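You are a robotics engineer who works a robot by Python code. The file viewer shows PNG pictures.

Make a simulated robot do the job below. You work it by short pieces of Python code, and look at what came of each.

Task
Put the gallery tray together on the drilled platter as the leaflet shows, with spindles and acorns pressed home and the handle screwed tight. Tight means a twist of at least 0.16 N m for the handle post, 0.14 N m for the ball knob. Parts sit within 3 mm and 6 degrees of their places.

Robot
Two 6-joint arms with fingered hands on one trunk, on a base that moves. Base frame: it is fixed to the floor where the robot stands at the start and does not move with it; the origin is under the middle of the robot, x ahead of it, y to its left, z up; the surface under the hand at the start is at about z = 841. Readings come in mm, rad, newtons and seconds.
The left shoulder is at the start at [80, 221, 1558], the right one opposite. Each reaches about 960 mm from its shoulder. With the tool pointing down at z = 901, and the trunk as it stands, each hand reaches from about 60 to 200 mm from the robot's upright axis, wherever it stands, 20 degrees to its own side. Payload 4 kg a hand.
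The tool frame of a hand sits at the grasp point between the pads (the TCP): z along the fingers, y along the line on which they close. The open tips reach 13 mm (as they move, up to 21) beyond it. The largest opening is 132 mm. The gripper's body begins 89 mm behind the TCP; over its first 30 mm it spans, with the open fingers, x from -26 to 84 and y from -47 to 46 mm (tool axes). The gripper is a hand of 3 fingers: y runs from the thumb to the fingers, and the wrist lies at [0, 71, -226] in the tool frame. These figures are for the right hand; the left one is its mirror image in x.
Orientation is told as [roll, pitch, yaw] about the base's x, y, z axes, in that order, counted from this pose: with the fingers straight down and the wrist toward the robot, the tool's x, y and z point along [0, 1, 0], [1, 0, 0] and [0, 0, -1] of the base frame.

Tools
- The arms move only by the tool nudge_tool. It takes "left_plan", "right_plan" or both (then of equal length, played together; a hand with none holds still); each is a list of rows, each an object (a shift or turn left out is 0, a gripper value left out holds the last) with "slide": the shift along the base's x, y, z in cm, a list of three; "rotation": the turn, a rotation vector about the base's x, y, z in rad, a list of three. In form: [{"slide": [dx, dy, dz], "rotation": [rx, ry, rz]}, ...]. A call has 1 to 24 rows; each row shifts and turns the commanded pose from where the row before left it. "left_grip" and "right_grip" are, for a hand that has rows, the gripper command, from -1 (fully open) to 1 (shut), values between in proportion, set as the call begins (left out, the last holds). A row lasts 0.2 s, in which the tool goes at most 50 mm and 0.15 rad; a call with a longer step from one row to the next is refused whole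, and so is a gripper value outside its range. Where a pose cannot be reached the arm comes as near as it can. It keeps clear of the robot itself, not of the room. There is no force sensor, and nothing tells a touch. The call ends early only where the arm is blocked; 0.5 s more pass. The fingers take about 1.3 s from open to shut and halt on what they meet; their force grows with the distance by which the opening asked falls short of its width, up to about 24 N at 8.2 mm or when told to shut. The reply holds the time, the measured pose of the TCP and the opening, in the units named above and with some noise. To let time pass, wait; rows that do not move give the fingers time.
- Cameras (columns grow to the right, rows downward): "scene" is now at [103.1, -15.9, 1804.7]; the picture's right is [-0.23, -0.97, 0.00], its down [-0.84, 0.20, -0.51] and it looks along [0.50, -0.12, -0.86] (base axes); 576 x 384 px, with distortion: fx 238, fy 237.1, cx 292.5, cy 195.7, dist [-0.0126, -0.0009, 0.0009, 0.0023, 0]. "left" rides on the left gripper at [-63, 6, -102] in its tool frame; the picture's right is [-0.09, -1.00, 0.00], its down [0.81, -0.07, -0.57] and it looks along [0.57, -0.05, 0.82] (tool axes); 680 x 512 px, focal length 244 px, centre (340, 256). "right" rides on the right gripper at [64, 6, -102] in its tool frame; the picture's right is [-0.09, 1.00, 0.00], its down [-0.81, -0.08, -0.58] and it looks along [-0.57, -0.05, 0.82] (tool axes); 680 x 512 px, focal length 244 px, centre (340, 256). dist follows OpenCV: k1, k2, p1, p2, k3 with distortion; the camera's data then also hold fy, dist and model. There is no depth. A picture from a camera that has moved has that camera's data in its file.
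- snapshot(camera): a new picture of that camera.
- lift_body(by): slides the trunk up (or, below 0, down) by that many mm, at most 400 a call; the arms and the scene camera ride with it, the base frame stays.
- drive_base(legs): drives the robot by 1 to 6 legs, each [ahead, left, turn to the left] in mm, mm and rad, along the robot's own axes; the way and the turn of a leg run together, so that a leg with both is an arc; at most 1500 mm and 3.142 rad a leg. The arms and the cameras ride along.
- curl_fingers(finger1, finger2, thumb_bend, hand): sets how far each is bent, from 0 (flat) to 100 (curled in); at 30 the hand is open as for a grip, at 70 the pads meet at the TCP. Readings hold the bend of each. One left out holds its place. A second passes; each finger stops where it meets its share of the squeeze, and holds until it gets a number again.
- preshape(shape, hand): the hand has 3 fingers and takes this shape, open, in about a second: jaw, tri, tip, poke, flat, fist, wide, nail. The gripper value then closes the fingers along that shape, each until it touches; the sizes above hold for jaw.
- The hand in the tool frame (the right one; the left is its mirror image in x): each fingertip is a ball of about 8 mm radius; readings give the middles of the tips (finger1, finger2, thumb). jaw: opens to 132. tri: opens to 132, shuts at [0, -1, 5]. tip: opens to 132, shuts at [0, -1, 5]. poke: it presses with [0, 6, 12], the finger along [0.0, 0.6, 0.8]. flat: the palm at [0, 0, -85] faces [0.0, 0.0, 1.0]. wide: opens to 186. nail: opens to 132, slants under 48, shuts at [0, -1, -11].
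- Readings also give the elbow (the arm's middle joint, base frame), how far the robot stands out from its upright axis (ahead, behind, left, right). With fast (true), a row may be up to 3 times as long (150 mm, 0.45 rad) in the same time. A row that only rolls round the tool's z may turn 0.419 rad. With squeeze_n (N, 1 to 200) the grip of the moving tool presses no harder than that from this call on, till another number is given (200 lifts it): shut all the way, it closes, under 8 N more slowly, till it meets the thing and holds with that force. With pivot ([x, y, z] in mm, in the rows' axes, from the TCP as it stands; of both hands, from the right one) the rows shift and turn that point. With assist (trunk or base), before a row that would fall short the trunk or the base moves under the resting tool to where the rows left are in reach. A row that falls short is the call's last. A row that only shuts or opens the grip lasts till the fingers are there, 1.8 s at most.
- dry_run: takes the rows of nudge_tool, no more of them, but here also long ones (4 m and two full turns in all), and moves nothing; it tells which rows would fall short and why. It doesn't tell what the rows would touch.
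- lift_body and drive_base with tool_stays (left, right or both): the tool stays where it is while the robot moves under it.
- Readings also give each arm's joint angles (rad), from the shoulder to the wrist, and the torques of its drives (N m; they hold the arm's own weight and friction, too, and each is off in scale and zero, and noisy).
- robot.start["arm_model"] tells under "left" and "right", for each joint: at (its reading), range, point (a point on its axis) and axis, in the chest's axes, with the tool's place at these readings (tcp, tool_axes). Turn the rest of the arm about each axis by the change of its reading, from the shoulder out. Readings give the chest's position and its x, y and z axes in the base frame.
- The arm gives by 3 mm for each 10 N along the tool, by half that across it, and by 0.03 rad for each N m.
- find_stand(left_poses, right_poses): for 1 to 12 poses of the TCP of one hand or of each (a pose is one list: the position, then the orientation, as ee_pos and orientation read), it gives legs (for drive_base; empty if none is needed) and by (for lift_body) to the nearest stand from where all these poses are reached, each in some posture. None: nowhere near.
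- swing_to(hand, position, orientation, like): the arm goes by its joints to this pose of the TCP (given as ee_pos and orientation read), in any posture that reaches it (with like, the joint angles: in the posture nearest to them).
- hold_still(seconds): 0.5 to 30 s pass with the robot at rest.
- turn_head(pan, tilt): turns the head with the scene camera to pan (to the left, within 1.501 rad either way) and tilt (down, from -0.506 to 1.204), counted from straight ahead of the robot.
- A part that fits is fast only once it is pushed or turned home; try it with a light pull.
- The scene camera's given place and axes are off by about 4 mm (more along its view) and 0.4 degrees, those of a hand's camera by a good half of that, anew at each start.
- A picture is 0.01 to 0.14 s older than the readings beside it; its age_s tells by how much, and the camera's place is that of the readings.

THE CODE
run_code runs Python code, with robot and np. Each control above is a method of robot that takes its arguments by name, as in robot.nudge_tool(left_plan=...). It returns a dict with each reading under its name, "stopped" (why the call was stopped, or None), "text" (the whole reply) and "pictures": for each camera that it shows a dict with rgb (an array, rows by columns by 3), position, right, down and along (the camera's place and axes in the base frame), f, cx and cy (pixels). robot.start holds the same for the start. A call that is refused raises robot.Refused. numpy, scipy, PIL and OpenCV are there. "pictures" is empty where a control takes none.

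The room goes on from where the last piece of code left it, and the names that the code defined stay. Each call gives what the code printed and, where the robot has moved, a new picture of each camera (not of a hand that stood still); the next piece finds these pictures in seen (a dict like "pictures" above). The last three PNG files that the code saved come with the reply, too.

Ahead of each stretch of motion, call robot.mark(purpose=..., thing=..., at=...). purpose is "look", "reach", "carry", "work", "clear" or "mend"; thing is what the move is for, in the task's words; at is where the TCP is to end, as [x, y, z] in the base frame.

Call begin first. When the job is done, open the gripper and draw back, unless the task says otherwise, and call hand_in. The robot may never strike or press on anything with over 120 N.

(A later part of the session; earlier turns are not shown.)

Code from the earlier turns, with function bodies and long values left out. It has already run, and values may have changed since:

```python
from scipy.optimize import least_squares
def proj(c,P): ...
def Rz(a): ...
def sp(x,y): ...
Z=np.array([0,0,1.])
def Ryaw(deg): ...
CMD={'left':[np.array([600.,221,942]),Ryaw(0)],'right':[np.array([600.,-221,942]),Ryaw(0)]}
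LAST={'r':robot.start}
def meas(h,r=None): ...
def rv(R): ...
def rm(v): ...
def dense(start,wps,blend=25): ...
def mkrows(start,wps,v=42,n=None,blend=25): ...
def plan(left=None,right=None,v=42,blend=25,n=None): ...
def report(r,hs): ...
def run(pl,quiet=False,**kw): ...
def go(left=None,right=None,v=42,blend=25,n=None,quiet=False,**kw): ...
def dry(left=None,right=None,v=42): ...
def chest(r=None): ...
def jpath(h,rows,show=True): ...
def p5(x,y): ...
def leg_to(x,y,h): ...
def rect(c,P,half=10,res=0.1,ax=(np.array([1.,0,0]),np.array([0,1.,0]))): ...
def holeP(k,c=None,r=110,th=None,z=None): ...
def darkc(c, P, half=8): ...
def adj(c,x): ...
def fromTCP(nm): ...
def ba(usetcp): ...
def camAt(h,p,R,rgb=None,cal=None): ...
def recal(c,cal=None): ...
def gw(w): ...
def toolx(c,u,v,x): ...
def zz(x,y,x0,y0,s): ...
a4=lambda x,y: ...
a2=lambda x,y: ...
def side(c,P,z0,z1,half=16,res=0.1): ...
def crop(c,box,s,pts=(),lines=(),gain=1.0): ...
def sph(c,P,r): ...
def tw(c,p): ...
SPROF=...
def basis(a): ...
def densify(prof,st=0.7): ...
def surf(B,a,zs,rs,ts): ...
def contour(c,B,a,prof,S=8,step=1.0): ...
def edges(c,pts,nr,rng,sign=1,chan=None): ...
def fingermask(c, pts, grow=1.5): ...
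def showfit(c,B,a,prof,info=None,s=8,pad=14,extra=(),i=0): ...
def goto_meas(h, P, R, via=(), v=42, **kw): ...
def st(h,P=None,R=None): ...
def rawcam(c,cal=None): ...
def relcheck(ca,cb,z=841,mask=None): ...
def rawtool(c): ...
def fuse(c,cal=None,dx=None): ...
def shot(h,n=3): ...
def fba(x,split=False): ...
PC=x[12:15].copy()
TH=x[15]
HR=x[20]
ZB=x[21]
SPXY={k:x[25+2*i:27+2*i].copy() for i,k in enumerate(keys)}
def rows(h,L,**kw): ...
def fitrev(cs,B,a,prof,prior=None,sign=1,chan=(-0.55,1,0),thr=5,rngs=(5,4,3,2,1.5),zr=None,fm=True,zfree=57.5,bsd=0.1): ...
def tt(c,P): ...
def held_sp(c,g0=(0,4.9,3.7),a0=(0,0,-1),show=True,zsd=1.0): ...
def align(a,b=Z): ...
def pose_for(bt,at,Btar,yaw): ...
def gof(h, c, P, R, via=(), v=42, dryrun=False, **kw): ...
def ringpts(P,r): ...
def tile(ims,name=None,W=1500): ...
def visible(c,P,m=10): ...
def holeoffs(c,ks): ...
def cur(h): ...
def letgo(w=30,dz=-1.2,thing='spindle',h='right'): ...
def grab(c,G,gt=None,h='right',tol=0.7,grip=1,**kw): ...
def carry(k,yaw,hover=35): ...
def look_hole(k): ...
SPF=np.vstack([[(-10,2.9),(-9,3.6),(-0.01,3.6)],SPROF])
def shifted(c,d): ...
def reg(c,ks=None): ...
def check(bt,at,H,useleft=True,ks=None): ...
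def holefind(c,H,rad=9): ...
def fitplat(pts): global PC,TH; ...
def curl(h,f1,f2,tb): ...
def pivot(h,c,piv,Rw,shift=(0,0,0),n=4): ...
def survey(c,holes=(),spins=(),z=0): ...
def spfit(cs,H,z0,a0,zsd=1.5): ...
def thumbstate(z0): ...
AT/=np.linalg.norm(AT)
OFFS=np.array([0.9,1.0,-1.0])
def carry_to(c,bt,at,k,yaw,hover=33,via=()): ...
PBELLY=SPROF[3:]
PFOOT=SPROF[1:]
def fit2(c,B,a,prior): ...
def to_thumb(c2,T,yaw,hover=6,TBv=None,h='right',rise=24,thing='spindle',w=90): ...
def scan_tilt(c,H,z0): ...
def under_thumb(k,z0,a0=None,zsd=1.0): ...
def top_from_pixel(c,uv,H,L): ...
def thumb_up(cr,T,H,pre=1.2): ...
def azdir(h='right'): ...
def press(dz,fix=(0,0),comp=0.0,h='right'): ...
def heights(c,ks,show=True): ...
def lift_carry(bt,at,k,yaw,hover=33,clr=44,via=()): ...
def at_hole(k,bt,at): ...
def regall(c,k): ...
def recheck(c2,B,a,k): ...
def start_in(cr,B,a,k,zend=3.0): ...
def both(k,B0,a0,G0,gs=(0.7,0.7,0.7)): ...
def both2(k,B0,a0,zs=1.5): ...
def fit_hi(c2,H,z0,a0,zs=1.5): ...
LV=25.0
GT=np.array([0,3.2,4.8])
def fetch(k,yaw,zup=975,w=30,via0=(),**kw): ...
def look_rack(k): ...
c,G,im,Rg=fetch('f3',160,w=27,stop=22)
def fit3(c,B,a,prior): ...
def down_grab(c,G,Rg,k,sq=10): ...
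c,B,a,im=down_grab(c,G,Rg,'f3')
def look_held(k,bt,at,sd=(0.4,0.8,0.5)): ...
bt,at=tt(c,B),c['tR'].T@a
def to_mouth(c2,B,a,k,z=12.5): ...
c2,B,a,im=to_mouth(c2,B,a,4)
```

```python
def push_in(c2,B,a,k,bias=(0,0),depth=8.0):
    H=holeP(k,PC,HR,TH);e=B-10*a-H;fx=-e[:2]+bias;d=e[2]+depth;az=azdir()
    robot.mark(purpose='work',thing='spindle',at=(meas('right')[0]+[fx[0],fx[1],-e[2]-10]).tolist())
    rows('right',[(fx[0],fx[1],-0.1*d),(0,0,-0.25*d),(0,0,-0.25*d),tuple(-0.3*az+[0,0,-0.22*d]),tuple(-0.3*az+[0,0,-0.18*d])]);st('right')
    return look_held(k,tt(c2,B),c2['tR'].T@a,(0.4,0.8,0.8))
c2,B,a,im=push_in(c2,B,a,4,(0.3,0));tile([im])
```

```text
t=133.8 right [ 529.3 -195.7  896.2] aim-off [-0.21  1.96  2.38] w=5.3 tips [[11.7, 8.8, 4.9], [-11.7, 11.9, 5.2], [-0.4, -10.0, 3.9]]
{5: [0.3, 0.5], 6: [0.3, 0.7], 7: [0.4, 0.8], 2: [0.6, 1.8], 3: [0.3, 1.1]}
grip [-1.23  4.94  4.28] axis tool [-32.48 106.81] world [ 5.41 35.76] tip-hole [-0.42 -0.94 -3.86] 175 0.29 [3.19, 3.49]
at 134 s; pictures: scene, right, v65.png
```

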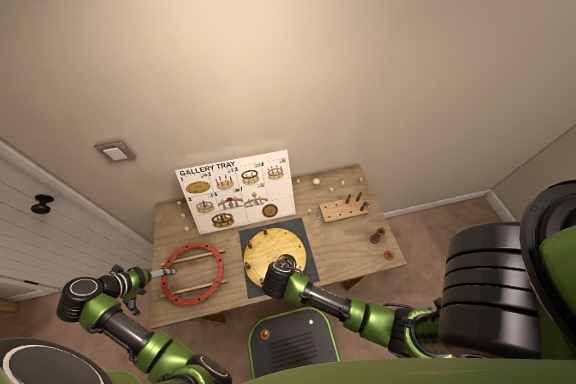

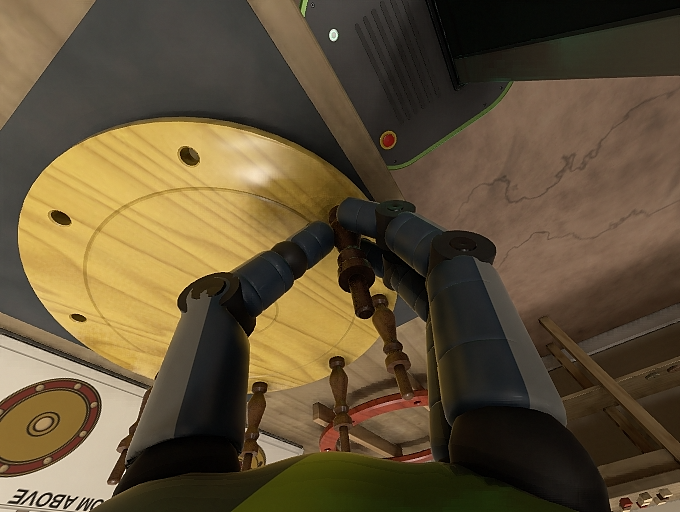

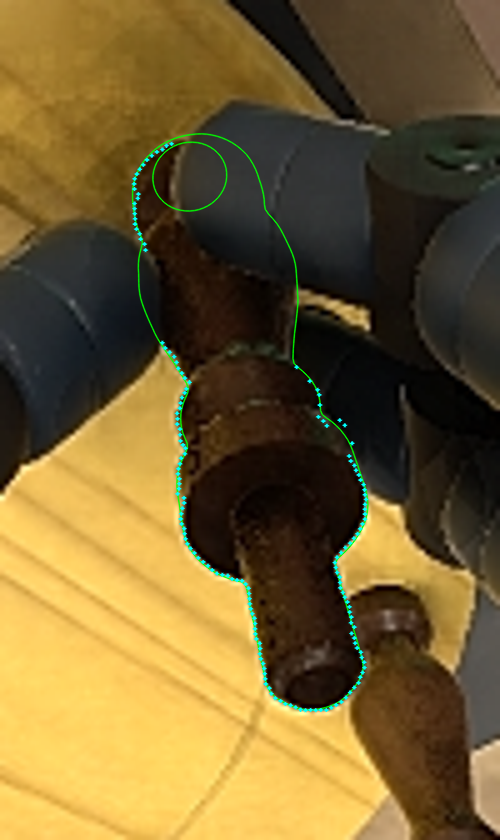

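```python
def press_on(c2,B,a,k,extra,comp=0.8,**kw):
    H=holeP(k,PC,HR,TH);z=max((B-H)[2],0);fx=-a[:2]*(LV+z+5)*0.9;d=z+extra;az=azdir();n=max(2,int(np.ceil(d/2.8)))
    rows('right',[tuple(np.r_[fx,0]*(0.6 if i==0 else 0.4 if i==1 else 0)-az*comp/n+[0,0,-d/n]) for i in range(n)],**kw);st('right')
    return look_held(k,tt(c2,B),c2['tR'].T@a,(0.4,0.8,0.8))
c2,B,a,im=press_on(c2,B,a,4,2.5,squeeze_n=12);tile([im])
```

```text
t=135.0 right [ 530.8 -196.4  888.5] aim-off [1.95 3.07 3.31] w=5.6 tips [[11.6, 8.5, 5.6], [-12.0, 12.1, 3.6], [0.4, -8.5, 2.7]]
{5: [0.0, 0.3], 6: [-0.8, 0.5], 7: [-1.4, 0.1], 2: [0.1, -0.3], 3: [0.4, -0.2]}
grip [-1.3   5.23  3.72] axis tool [-28.41 105.01] world [ 5.99 29.94] tip-hole [  0.38  -0.36 -10.56] 170 0.29 [-1.18, 1.62]
at 135 s; pictures: scene, right, v66.png
```

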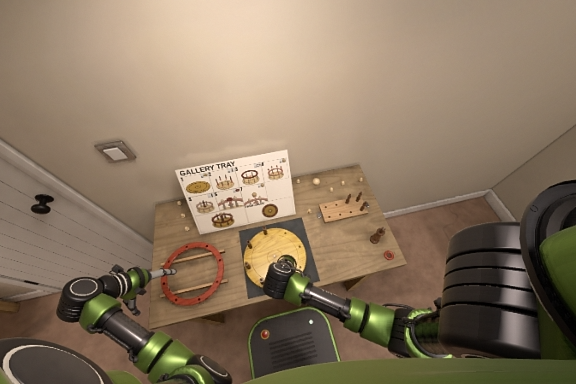

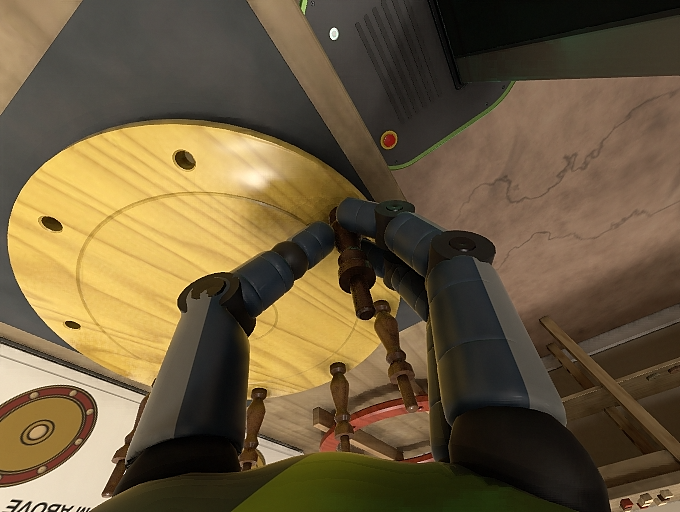

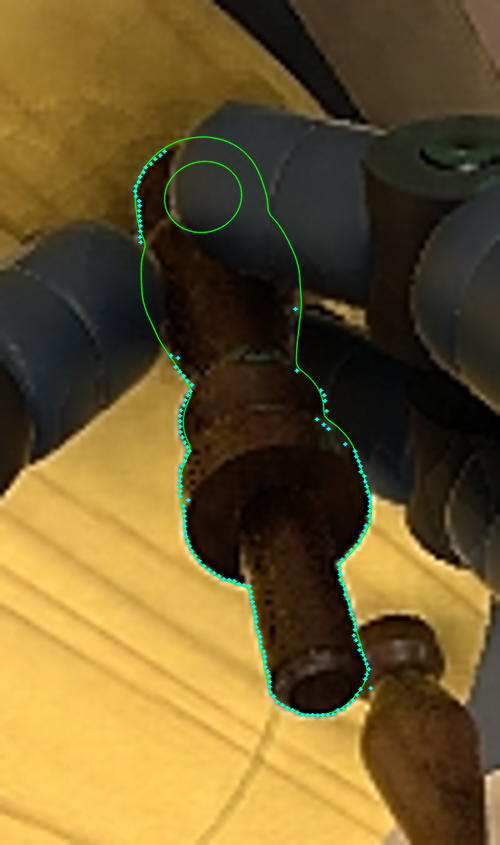

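```python
c2,B,a,im=press_on(c2,B,a,4,3.0,comp=0.6);tile([im])
```

```text
t=135.9 right [ 529.6 -197.3  888.3] aim-off [1.27 3.46 6.11] w=6.5 tips [[11.6, 8.5, 5.6], [-12.0, 12.9, 3.4], [0.4, -8.5, 2.7]]
{5: [-0.1, -0.1], 6: [-0.2, 0.1], 7: [-0.0, 0.1], 2: [0.3, 1.5], 3: [-0.1, 0.8]}
grip [-1.35  5.94  3.13] axis tool [-24.04 101.15] world [ 6.84 20.37] tip-hole [-0.74 -1.36 -9.67] 173 0.31 [-3.93, 0.89]
at 136 s; pictures: scene, v67.png
```

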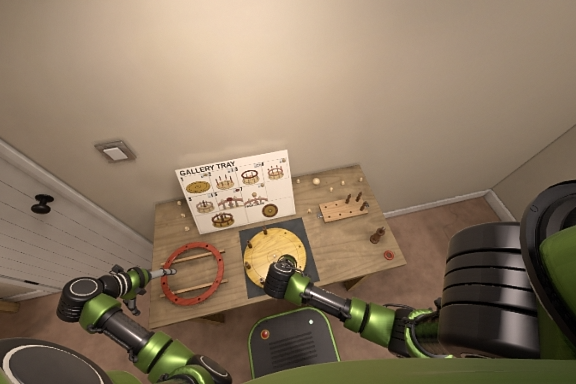

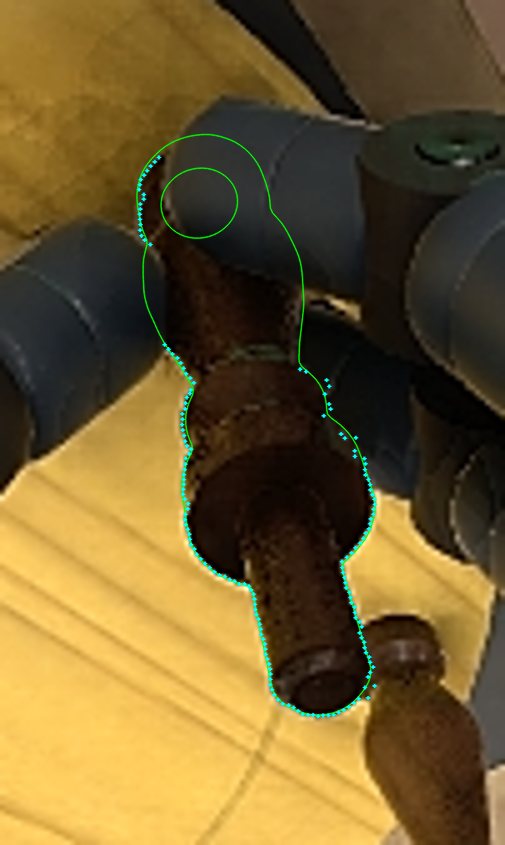

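```python
def release_fetch(k,yaw,w=27,stop=0):
    az=azdir();P,R=pose_for(GT,AT,np.r_[SPXY[k],ZB+LV],yaw)
    robot.mark(purpose='clear',thing='spindle',at=(meas('right')[0]+[0,0,70]).tolist())
    L=[(0,0,0.5),tuple(0.9*az+[0,0,3]),tuple(0.9*az+[0,0,7]),(0,0,16),(0,0,26)]
    r1=[{'slide':[float(q)/10 for q in l],'rotation':[0,0,0]} for l in L]
    s0=CMD['right'][0]+np.sum(L,0);R0_=CMD['right'][1]
    r2=mkrows((s0,R0_),[(np.r_[s0[:2],978.],R0_),(np.r_[P[:2],978.]-OFFS,R),(P+[0,0,stop]-OFFS,R)],blend=20,v=44)
    allr=r1+r2;print(len(allr),'rows')
    t=robot.dry_run(right_plan=allr[:24])['text']
    if 'every row' not in t: raise RuntimeError(t)
    run({'right_plan':r1},True,right_grip=gw(w))
    robot.mark(purpose='reach',thing='spindle',at=P.tolist())
    run({'right_plan':r2},True);st('right',P,R)
    return look_rack(k)+(R,)
def close_on(c,G,k,sq=10):
    grab(c,G,squeeze_n=sq,tol=0.9)
    c=shot('right');B0=np.r_[SPXY[k],ZB]
    B,a,inf=fit3(c,B0,Z,lambda b,a:np.r_[(b-B0)/[1.2,1.2,0.4],tt(c,b+LV*a)[0]/0.7])
    print('grip',tt(c,B+LV*a),'axis',(c['tR'].T@a*1000)[:2],'base',B-B0,inf['n'],round(inf['rms'],2))
    return c,B,a,showfit(c,B,a,SPROF,inf,4,15)
DONE=[2,1,3,0,4];GT=np.array([-0.3,3.9,4.8]);AT=np.array([0,0.09,-1]);AT/=np.linalg.norm(AT);OFFS=np.array([0.9,0.9,-1.5])
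c,G,im0,Rg=release_fetch('b3',155)
c,B,a,im=close_on(c,G,'b3');tile([im0,im])
```

```text
19 rows
t=141.7 right [ 865.4 -485.6  885.3] aim-off [-0.1   1.73 -1.1 ] w=28.1 miss [-1.    0.83  0.4 ] rot [-0.4  3.8  1.9] tips [[12.1, 21.0, 5.2], [-11.6, 21.4, 4.8], [-0.5, -23.3, 5.0]]
grip point in tool [-0.32  2.62  4.47] vs grid [ 0.43 -0.27] n 247 0.27
t=144.1 right [ 866.7 -485.4  884.1] aim-off [ 0.    2.46 -2.51] w=7.9 tips [[11.9, 12.0, 5.3], [-11.9, 7.5, 4.6], [-0.4, -11.7, 3.9]]
grip [0.82 3.74 4.35] axis [23.54 96.81] base [ 1.03  0.07 -0.32] 182 0.29
at 144 s; pictures: scene, right, v68.png
```

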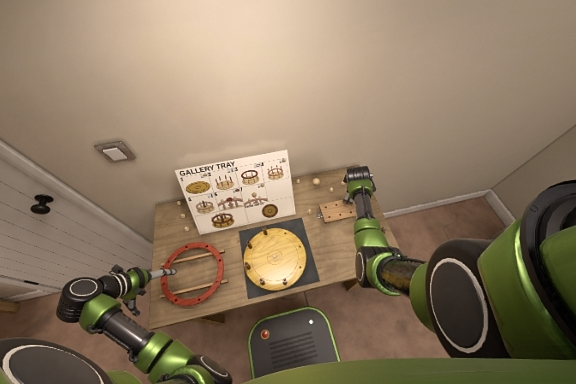

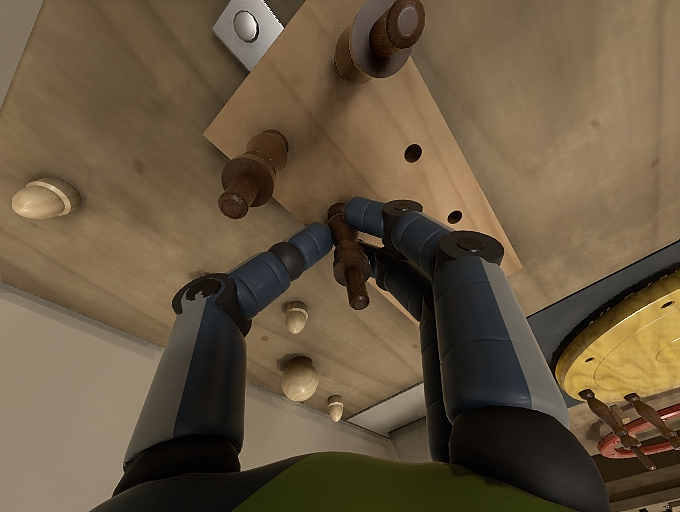

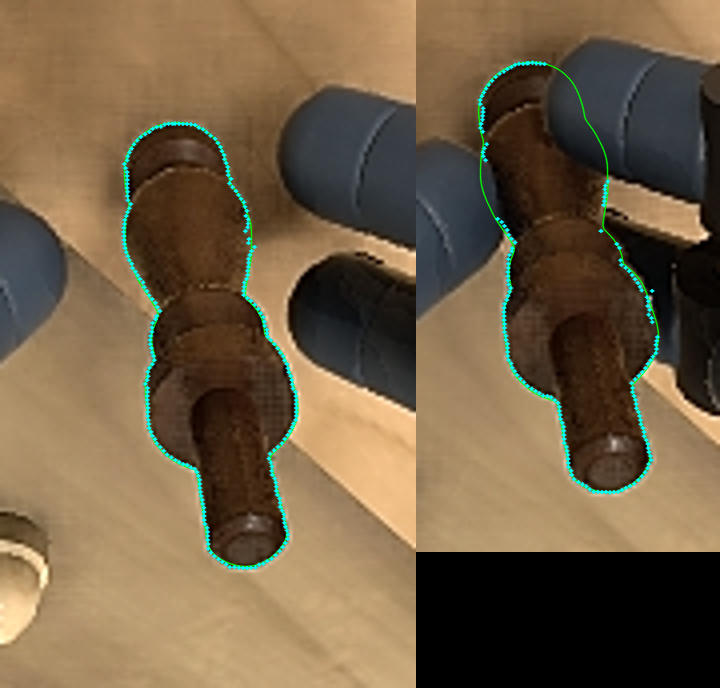

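```python
def carry_low(c,B,a,k,yaw):
    bt,at=tt(c,B),c['tR'].T@a
    P,R=pose_for(bt,at,holeP(k,PC,HR,TH)+[0,0,38],yaw)
    lift_carry(bt,at,k,yaw,hover=16,via=[(P-OFFS,R)])
    c2,B,a,im=look_held(k,bt,at,(0.5,0.8,0.5))
    e=B-10*a-holeP(k,PC,HR,TH)
    if np.hypot(*e[:2])>1.0 or np.hypot(*a[:2])>0.025: c2,B,a,im=to_mouth(c2,B,a,k)
    return c2,B,a,im
c2,B,a,im=carry_low(c,B,a,7,158);tile([im])
```

```text
t=147.2 right [ 729.7 -203.6  906.8] aim-off [ 0.91  0.77 -0.8 ] w=7.5 miss [ 0.01 -0.13  0.7 ] rot [-7.2 -3.5 -2. ] tips [[10.8, 10.8, 5.5], [-11.9, 7.5, 4.6], [-0.4, -11.7, 3.9]]
{6: [-0.6, 0.7], 0: [-0.3, 1.4]}
grip [1.18 3.61 4.85] axis tool [-18.15 103.62] world [ 5.7 48. ] tip-hole [ 0.35 -3.76  5.84] 195 0.34 [12.68, 6.19]
t=148.2 right [ 729.4 -201.1  902.3] aim-off [ 1.18  1.4  -2.01] w=7.5 tips [[10.8, 10.8, 5.5], [-11.9, 7.5, 4.6], [-0.4, -11.7, 3.9]]
{6: [0.2, 0.6], 0: [-0.0, 1.3]}
grip [1.21 3.64 4.75] axis tool [-15.42 103.75] world [ 5.33 -7.87] tip-hole [-1.15  1.27  1.96] 182 0.33 [11.97, 5.64]
at 148 s; pictures: scene, right, v69.png
```

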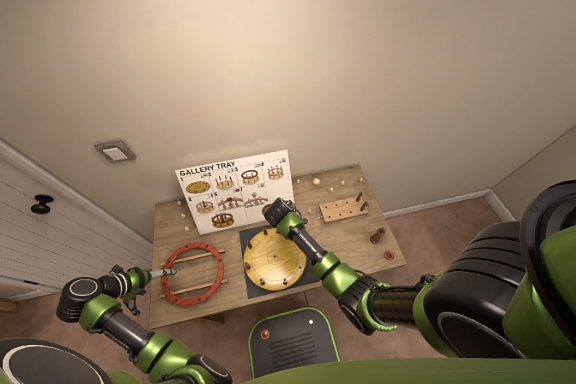

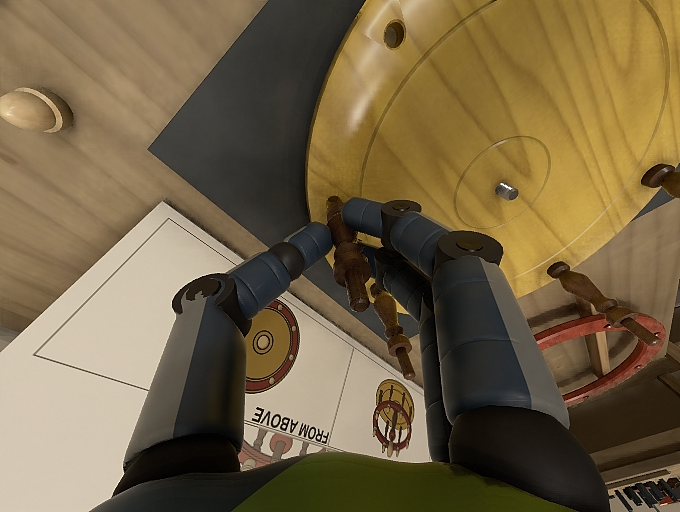

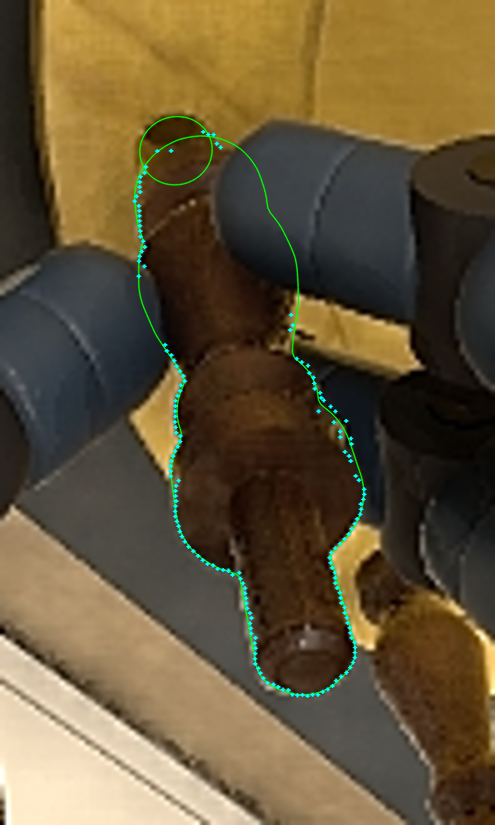

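```python
c2,B,a,im=push_in(c2,B,a,7);tile([im])
```

```text
t=149.3 right [ 730.5 -201.1  899.6] aim-off [1.65 2.97 5.25] w=6.8 tips [[12.2, 10.1, 4.4], [-11.9, 7.5, 4.6], [-0.4, -11.7, 3.9]]
{6: [-0.3, 1.4], 0: [-0.2, 2.3]}
grip [1.4  4.48 4.93] axis tool [-113.26  103.49] world [37.36 78.86] tip-hole [-0.67 -1.94 -0.44] 112 0.46 [5.27, 1.65]
at 149 s; pictures: scene, v70.png
```

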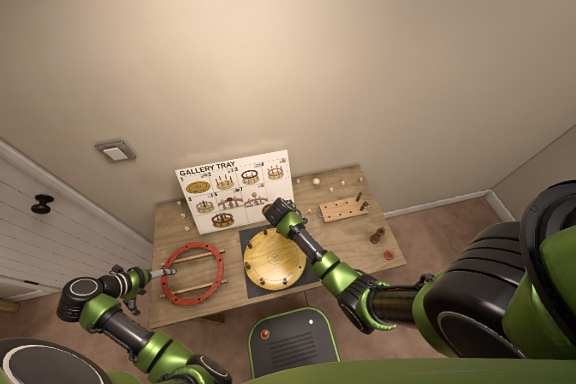

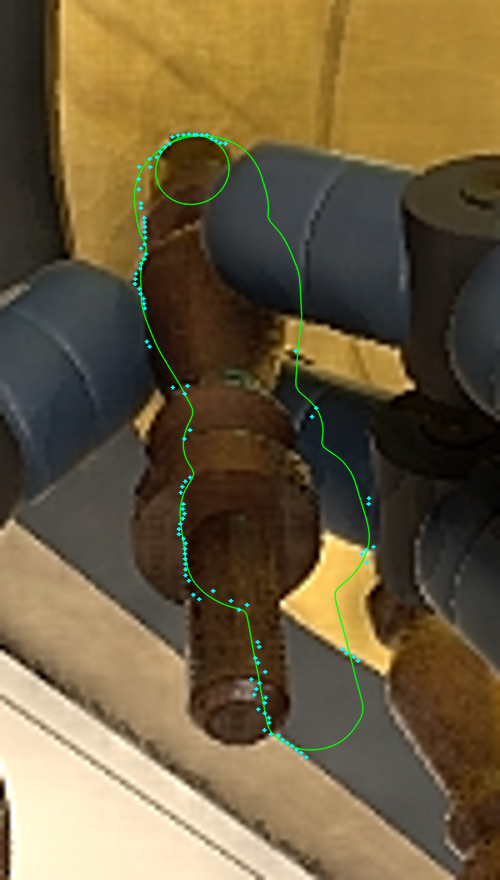

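```python
robot.mark(purpose='mend',thing='spindle',at=(meas('right')[0]+[0,-1,10]).tolist())
rows('right',[(0.3,0.3,5),(0.3,0,6),(0,0,4)]);st('right')
H=holeP(7,PC,HR,TH);c2=regall(shot('right'),7);cl=shot('left');clr=reg(cl,(6,5))
G0=np.array([0.5,3.8,3.5]);a0=c2['tR']@np.array([-0.0,0.02,-1]);a0/=np.linalg.norm(a0)
B,a,inf=fit3(c2,tw(c2,G0)-LV*a0,a0,lambda b,a:(tt(c2,b+LV*a)-G0)/[0.7,1,1.5])
print('grip',tt(c2,B+LV*a),'axis tool',(c2['tR'].T@a*1000)[:2],'world',a[:2]*1000,'tip-hole',B-10*a-H,inf['n'],round(inf['rms'],2))
tile([showfit(c2,B,a,SPROF,inf,6,20,[proj(c2,ringpts(H,4.5))]),showfit(clr,B,a,SPF,None,7,20,[proj(clr,ringpts(H,4.5))])])
```

```text
t=150.5 right [ 729.7 -202.6  907.5] aim-off [ 0.25  1.17 -1.85] w=6.7 tips [[12.2, 10.1, 4.4], [-12.2, 7.7, 4.4], [-0.4, -11.7, 3.9]]
{6: [-0.5, 0.2], 0: [-0.5, 1.3]}
grip [0.97 3.38 4.52] axis tool [-36.14  45.98] world [ 68.47 -11.5 ] tip-hole [-1.32  0.23  7.11] 188 0.32
at 151 s; pictures: scene, right, v71.png
```

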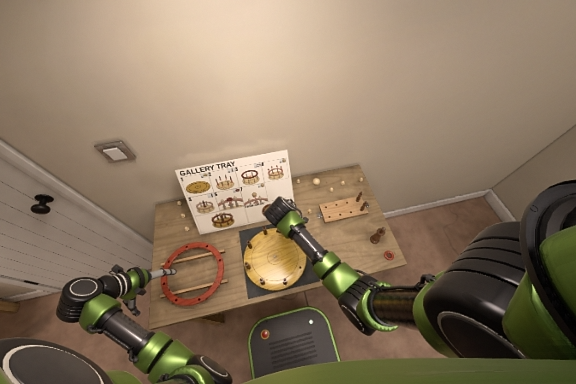

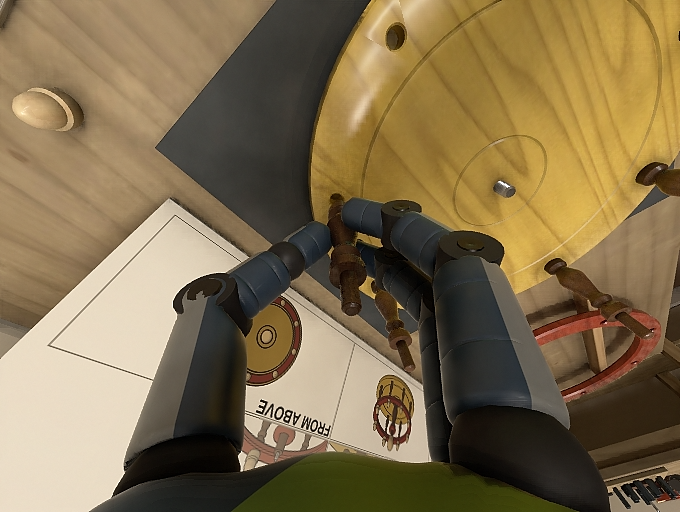

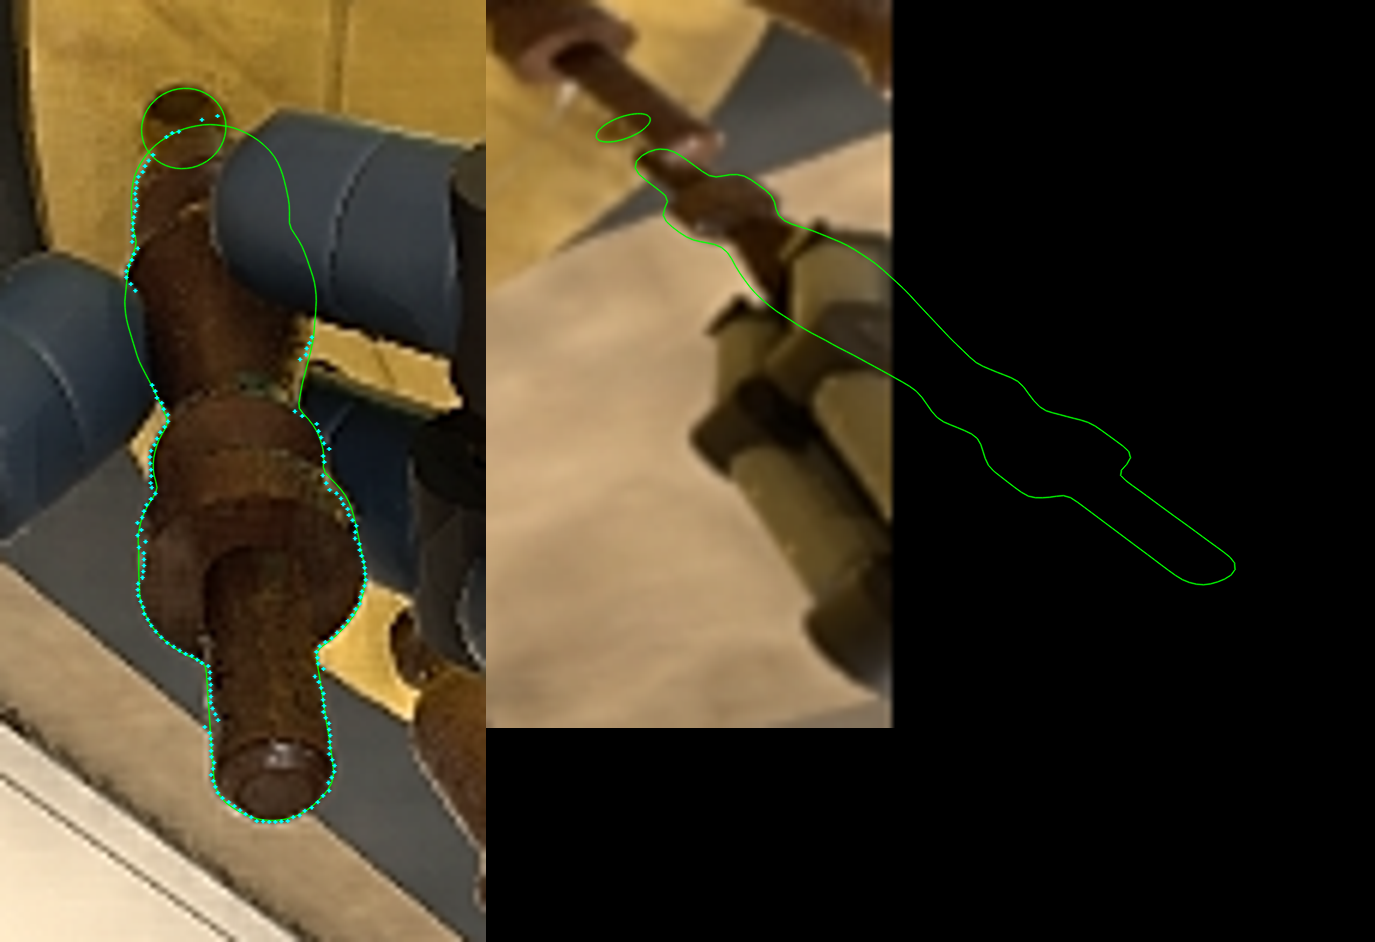

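```python
def cpts(B,a,z,r): t=np.linspace(0,2*np.pi,60);return surf(np.array(B),np.array(a),np.full(60,float(z)),np.full(60,float(r)),t)
def footzoom(c,B,a,H,box=(320,188,356,228),s=15):
    L=[proj(c,cpts(B,a,0,7.46)),proj(c,cpts(B,a,4.04,7.46)),proj(c,ringpts(H,4.5))];b=contour(c,B,a,PBELLY)[0];L.append(np.vstack([b,b[:1]]))
    return [crop(c,box,s,gain=1.7),crop(c,box,s,lines=L,gain=1.7)]
tile(footzoom(c2,B,a,H))
```

```text
at 151 s; pictures: v72.png
```

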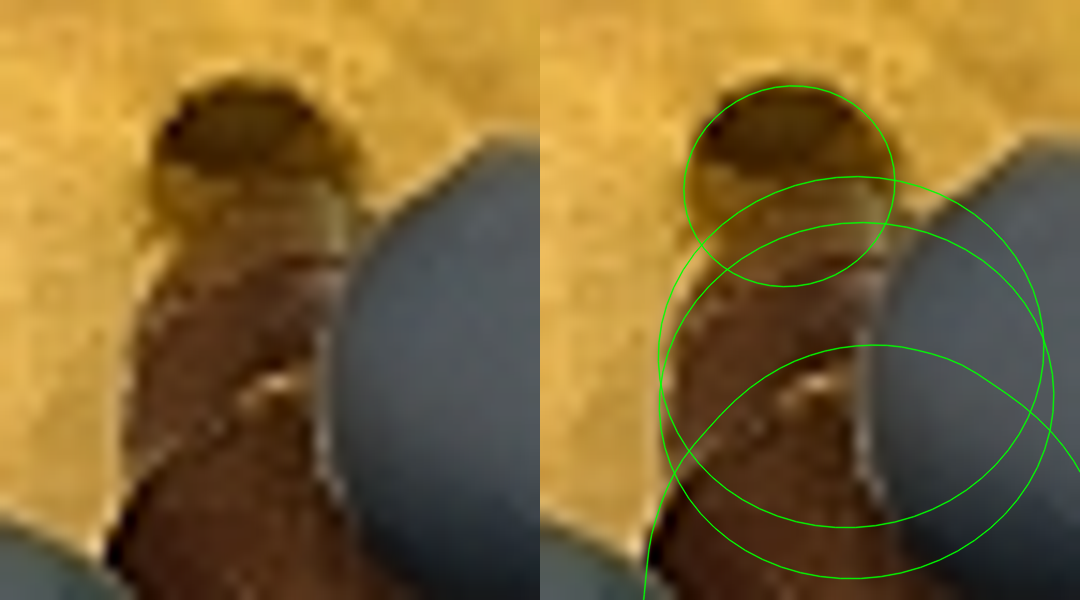

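```python
def fit_pts(c,B,a,groups,prior):
    # groups: list of (profile, pixel points); the upper part's outline is found by edges
    B=np.array(B,float);a=np.array(a,float)
    for it in range(4):
        D=[]
        for prof,Q in groups:
            pts,nr,zs,rs,ts=contour(c,B,a,prof,step=0.5);Q=np.array(Q);j=np.linalg.norm(pts[None]-Q[:,None],axis=2).argmin(1);D.append((Q,nr[j],zs[j],rs[j],ts[j],2.0))
        pts,nr,zs,rs,ts=contour(c,B,a,SPROF);s,g=edges(c,pts,nr,2,1,(-0.55,1,0));ok=(g>4)&(zs>36);D.append(((pts+s[:,None]*nr)[ok],nr[ok],zs[ok],rs[ok],ts[ok],0.6))
        def pose(x):
            aa=a+np.array([x[3],x[4],0])/50;return B+x[:3],aa/np.linalg.norm(aa)
        def f(x):
            b,aa=pose(x);e=np.concatenate([(((proj(c,surf(b,aa,zs,rs,ts))-E)*nr).sum(1))*w for E,nr,zs,rs,ts,w in D])/0.6
            return np.r_[e,prior(b,aa)]
        so=least_squares(f,np.zeros(5),loss='soft_l1');B,a=pose(so.x)
    return B,a
z15=lambda L:[zz(x,y,320,188,15) for x,y in L]
grp=[(PFOOT,z15([(170,305),(210,280),(260,261),(310,254),(130,400)])),(PBELLY,z15([(135,490),(170,462),(220,428),(245,400),(280,380)]))]
B,a=fit_pts(c2,B,a,grp,lambda b,a:(tt(c2,b+LV*a)-[0.3,3.5,4.0])/[0.6,1,0.8])
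print('grip',tt(c2,B+LV*a),'axis tool',(c2['tR'].T@a*1000)[:2],'world',a[:2]*1000,'tip-hole',B-10*a-H)
ims=footzoom(c2,B,a,H);ims[0]=crop(c2,(320,188,356,228),15,lines=[contour(c2,B,a,SPF)[0]],gain=1.7);tile(ims+[showfit(c2,B,a,SPF,None,5,6)])
```

```text
grip [0.14 3.31 4.55] axis tool [-15.78  47.83] world [ 59.21 -29.73] tip-hole [-0.63  1.61  7.09]
at 151 s; pictures: v73.png
```

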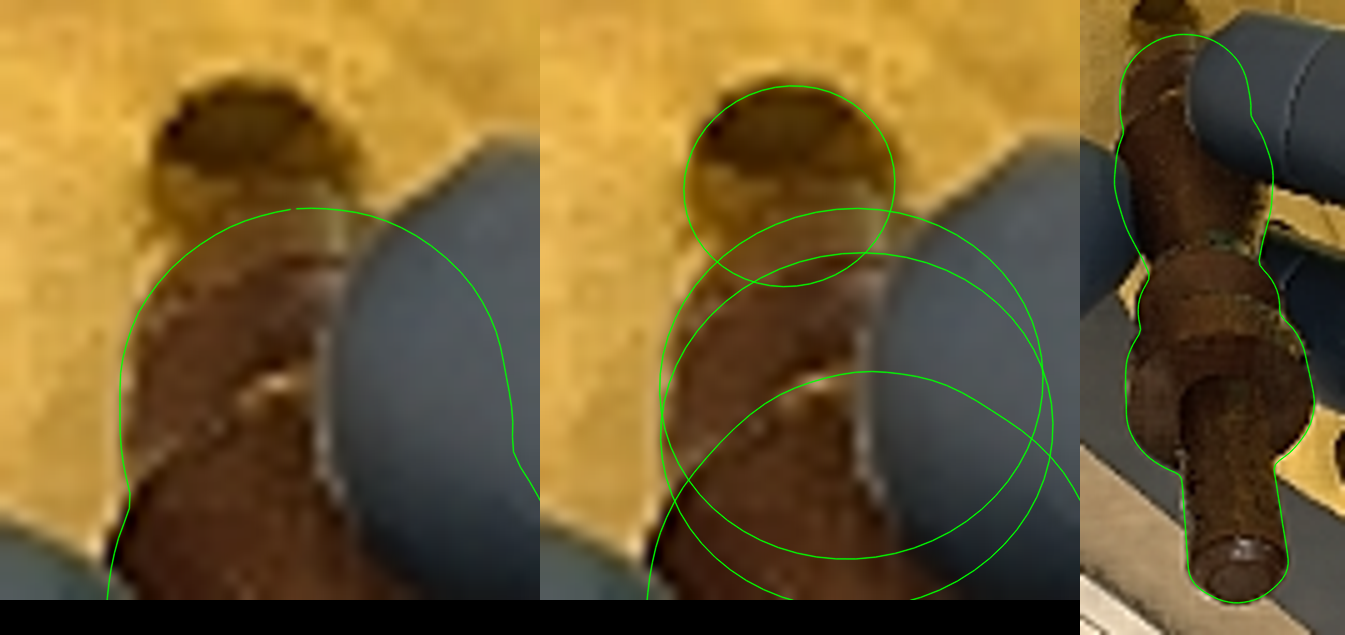

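```python
TL=11.3;SPF=np.vstack([[(-TL,2.9),(-TL+1,3.6),(-0.01,3.6)],SPROF])
def fit4(c,B,a,prior):
    B=np.array(B,float);a=np.array(a,float)
    for rng in (6,4,3,2,1.5,1.2):
        pts,nr,zs,rs,ts=contour(c,B,a,SPROF);s,g=edges(c,pts,nr,rng,1,(-0.55,1,0))
        ok=(g>4)&((zs>36)|((nr[:,0]<-0.9)&~fingermask(c,pts,0.7)));D=[((pts+s[:,None]*nr)[ok],nr[ok],zs[ok],rs[ok],ts[ok],np.where(zs[ok]>36,0.7,1.5))]
        def pose(x):
            aa=a+np.array([x[3],x[4],0])/50;return B+x[:3],aa/np.linalg.norm(aa)
        def f(x):
            b,aa=pose(x);e=np.concatenate([(((proj(c,surf(b,aa,zs,rs,ts))-E)*nr).sum(1))*w for E,nr,zs,rs,ts,w in D])/(0.6 if rng<=2 else 1.5)
            return np.r_[np.sign(e)*np.sqrt(np.log1p(2*e*e)/2),prior(b,aa)]
        so=least_squares(f,np.zeros(5));B,a=pose(so.x)
    return B,a,dict(n=len(D[0][0]),rms=0,E=[D[0][0]])
def look_held(k,bt,at,sd=(0.2,0.8,0.2),zoom=True):
    H=holeP(k,PC,HR,TH);c2=regall(shot('right'),k);G0=bt+LV*at
    B,a,inf=fit4(c2,tw(c2,bt),c2['tR']@at,lambda b,a:(tt(c2,b+LV*a)-G0)/np.array(sd))
    print('grip',tt(c2,B+LV*a),'axis tool',(c2['tR'].T@a*1000)[:2],'world',a[:2]*1000,'tip-hole',B-TL*a-H,inf['n'],LAST['r']['right_joint torques'][1:4:2])
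    return c2,B,a,(footzoom(c2,B,a,H,s=13) if zoom else [])+[showfit(c2,B,a,SPROF,inf,4,8)]
def to_mouth(c2,B,a,k,z=14.5,bias=(0,0)):
    H=holeP(k,PC,HR,TH);bt,at=tt(c2,B),c2['tR'].T@a
    R=align(a)@c2['tR'];P=H+[bias[0],bias[1],z]-R@bt
    gof('right',c2,P,R,v=12);st('right')
    return look_held(k,bt,at)
c2,B,a,ims=to_mouth(c2,B,a,7,bias=(-0.2,-0.3));tile(ims)
```

```text
t=151.5 right [ 728.2 -202.   904.8] aim-off [ 0.64  2.52 -2.27] w=6.7 tips [[12.2, 10.1, 4.4], [-12.2, 7.7, 4.4], [-0.4, -11.7, 3.9]]
{6: [-0.2, 0.3], 0: [0.2, 1.9]}
grip [0.4  3.41 4.7 ] axis tool [-25.82  47.06] world [-2.46 10.51] tip-hole [-0.64 -0.48  3.53] 169 [11.74, 6.38]
at 152 s; pictures: scene, right, v74.png
```

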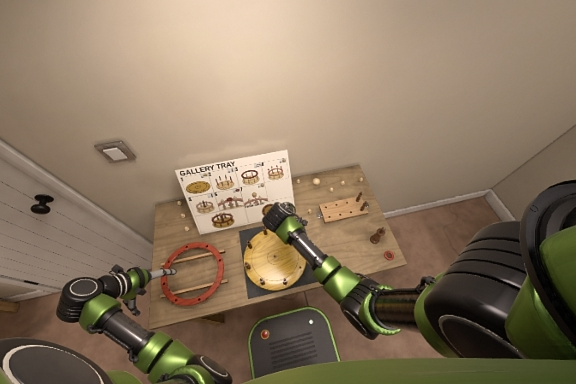

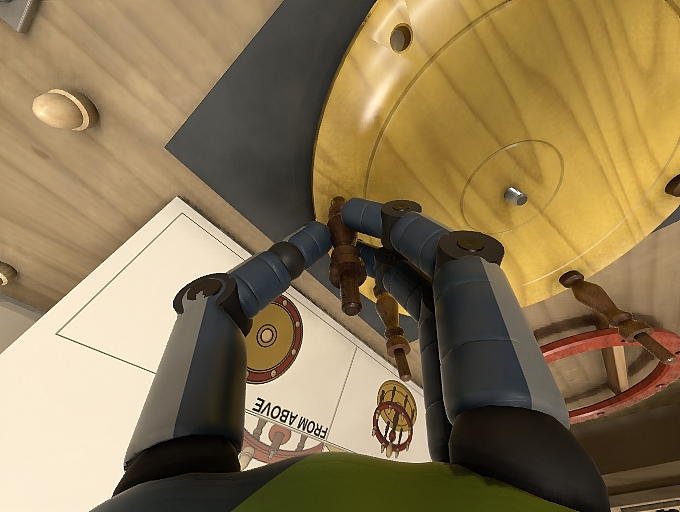

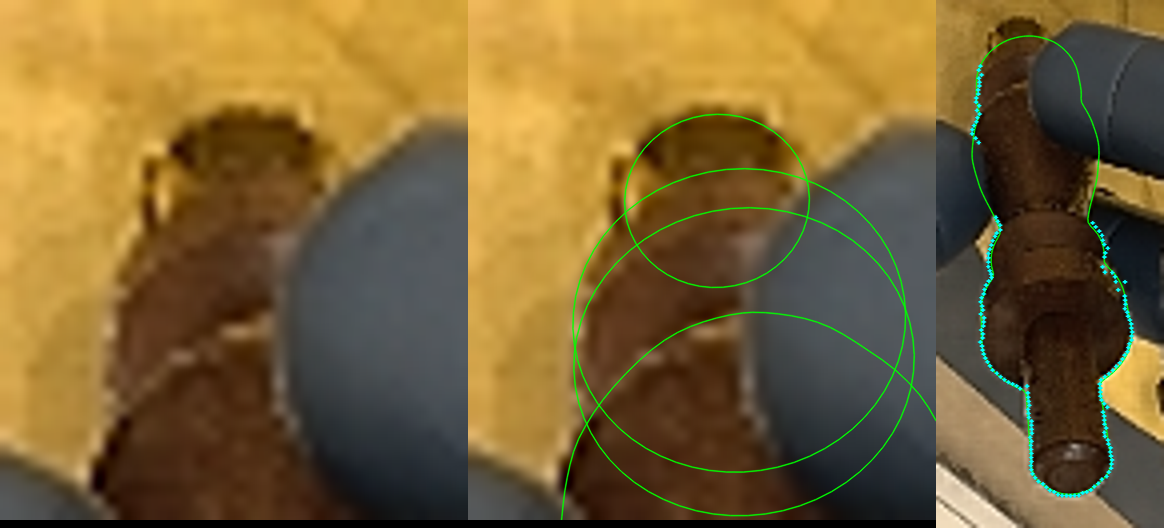

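```python
bt_,at_=np.array([0.14,3.35,4.6]),np.array([-0.016,0.047,-1]);at_/=np.linalg.norm(at_);bt_=bt_-LV*at_
robot.mark(purpose='work',thing='spindle',at=(meas('right')[0]+[0,0,-14]).tolist())
rows('right',[(0.4,-0.4,-1),(0,0,-2.5),(0,0,-2.5),(0,0,-2),(-0.2,-0.2,-1.2)]);st('right')
c2,B,a,ims=look_held(7,bt_,at_);tile(ims)
```

```text
t=152.8 right [ 727.6 -202.   898.1] aim-off [-0.16  3.12  0.23] w=6.8 tips [[12.2, 10.1, 4.4], [-12.2, 7.7, 4.4], [-0.4, -11.7, 3.9]]
{6: [-0.5, 0.6], 0: [-0.4, 1.4]}
grip [0.32 3.47 4.68] axis tool [-19.38  58.61] world [-16.84   7.05] tip-hole [-0.02 -0.18 -3.66] 167 [9.93, 4.21]
at 153 s; pictures: scene, right, v75.png
```

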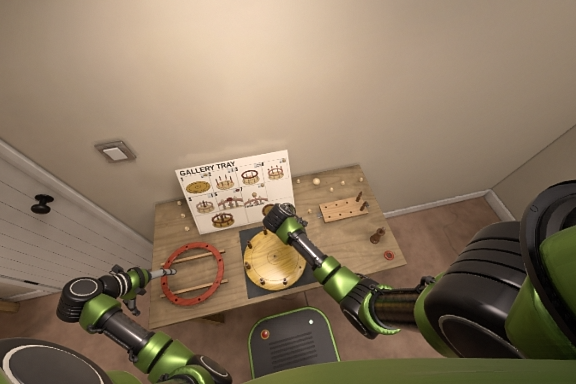

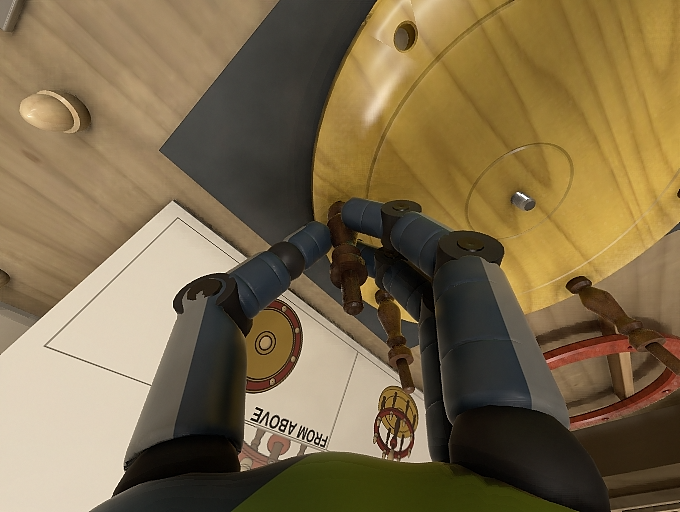

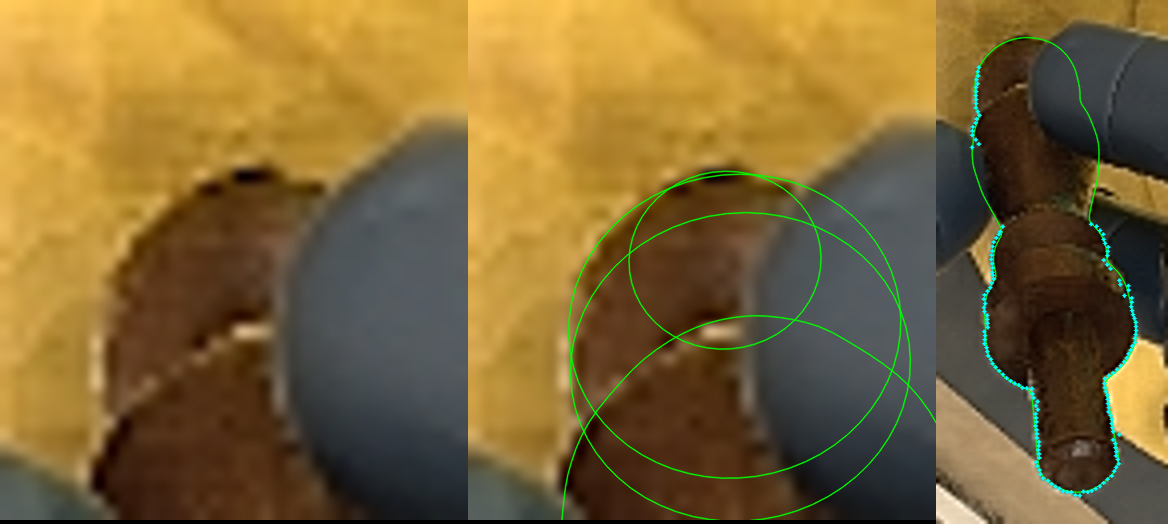

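```python
def press_on(c2,B,a,k,extra,comp=0.8,**kw):
    H=holeP(k,PC,HR,TH);z=max((B-H)[2],0);fx=-a[:2]*(LV+z+5)*0.9;d=z+extra;az=azdir();n=max(2,int(np.ceil(d/2.8)))
    rows('right',[tuple(np.r_[fx,0]*(0.6 if i==0 else 0.4 if i==1 else 0)-az*comp/n+[0,0,-d/n]) for i in range(n)],**kw);st('right')
    return look_held(k,tt(c2,B),c2['tR'].T@a,(0.25,0.8,0.8),zoom=False)
c2,B,a,ims=press_on(c2,B,a,7,4.0,comp=1.6,squeeze_n=12)
c2,B,a,ims2=press_on(c2,B,a,7,2.5,comp=0.6);tile(ims+ims2)
```

```text
t=154.4 right [ 728.5 -200.9  889.7] aim-off [1.54 5.28 3.47] w=6.7 tips [[12.2, 10.1, 4.4], [-12.2, 7.7, 4.4], [-0.4, -11.7, 3.9]]
{6: [-0.1, 1.7], 0: [0.0, 2.7]}
grip [0.45 3.68 4.24] axis tool [-29.82  36.59] world [6.95 4.61] tip-hole [ -0.27  -0.71 -11.7 ] 173 [5.45, 2.15]
t=154.9 right [ 728.2 -200.9  889.5] aim-off [1.94 5.71 5.77] w=6.8 tips [[12.2, 10.1, 4.4], [-12.2, 7.7, 4.4], [-0.4, -11.7, 3.9]]
{6: [-0.6, 2.1], 0: [-0.5, 3.1]}
grip [0.5  3.72 3.93] axis tool [-26.06  40.99] world [-0.87  1.75] tip-hole [ -0.25  -0.7  -11.39] 172 [2.9, 0.5]
at 155 s; pictures: scene, right, v76.png
```

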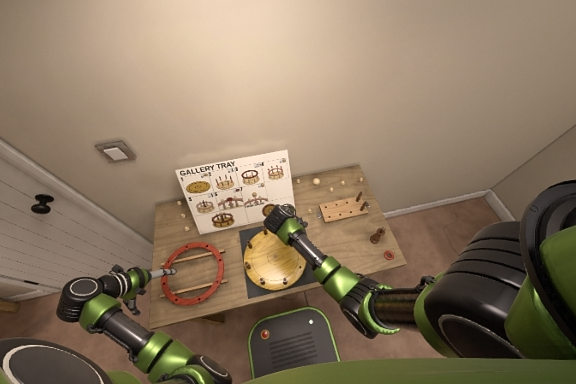

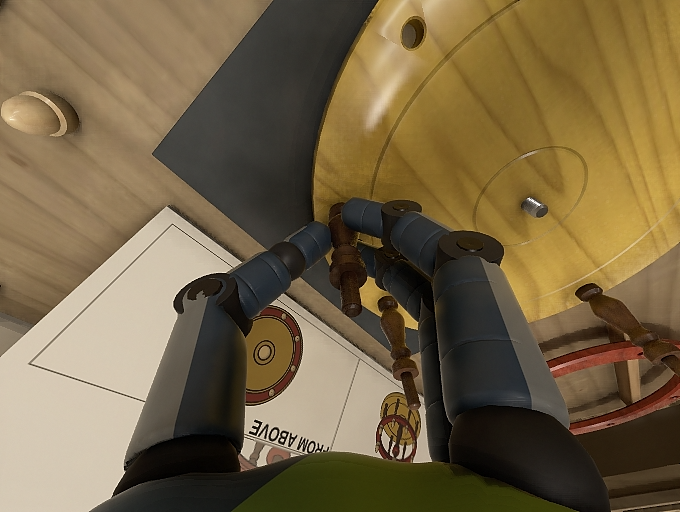

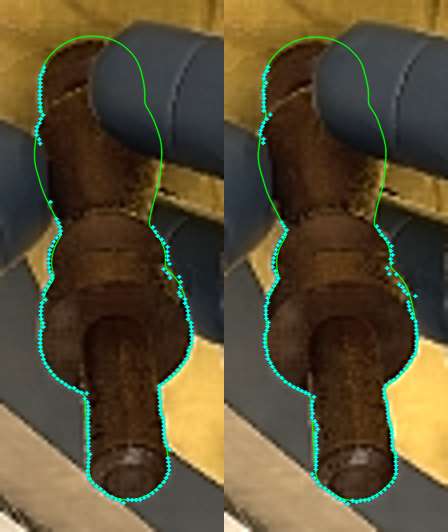

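```python
DONE=[2,1,3,0,4,7];GT=np.array([0,3.7,4.8]);AT=np.array([0,0.09,-1]);AT/=np.linalg.norm(AT)
c,G,im0,Rg=release_fetch('f4',152)
c,B,a,im=close_on(c,G,'f4');tile([im0,im])
```

```text
17 rows
t=160.3 right [ 824.6 -545.1  887. ] aim-off [-1.19  0.42  0.58] w=30.1 miss [-2.09 -0.48  2.08] rot [-3.   0.7  6.4] tips [[12.5, 21.7, 5.8], [-12.1, 21.4, 4.7], [0.2, -23.3, 3.5]]
grip point in tool [-1.73  2.22  6.16] vs grid [ 0.24 -0.31] n 238 0.27
t=162.7 right [ 827.1 -543.4  883.3] aim-off [-0.69  1.22 -1.62] w=9.7 tips [[11.5, 10.3, 5.0], [-12.4, 8.4, 5.2], [0.2, -11.6, 3.4]]
grip [0.02 2.59 3.05] axis [-33.92  59.86] base [0.76 0.2  0.39] 196 0.3
at 163 s; pictures: scene, right, v77.png
```

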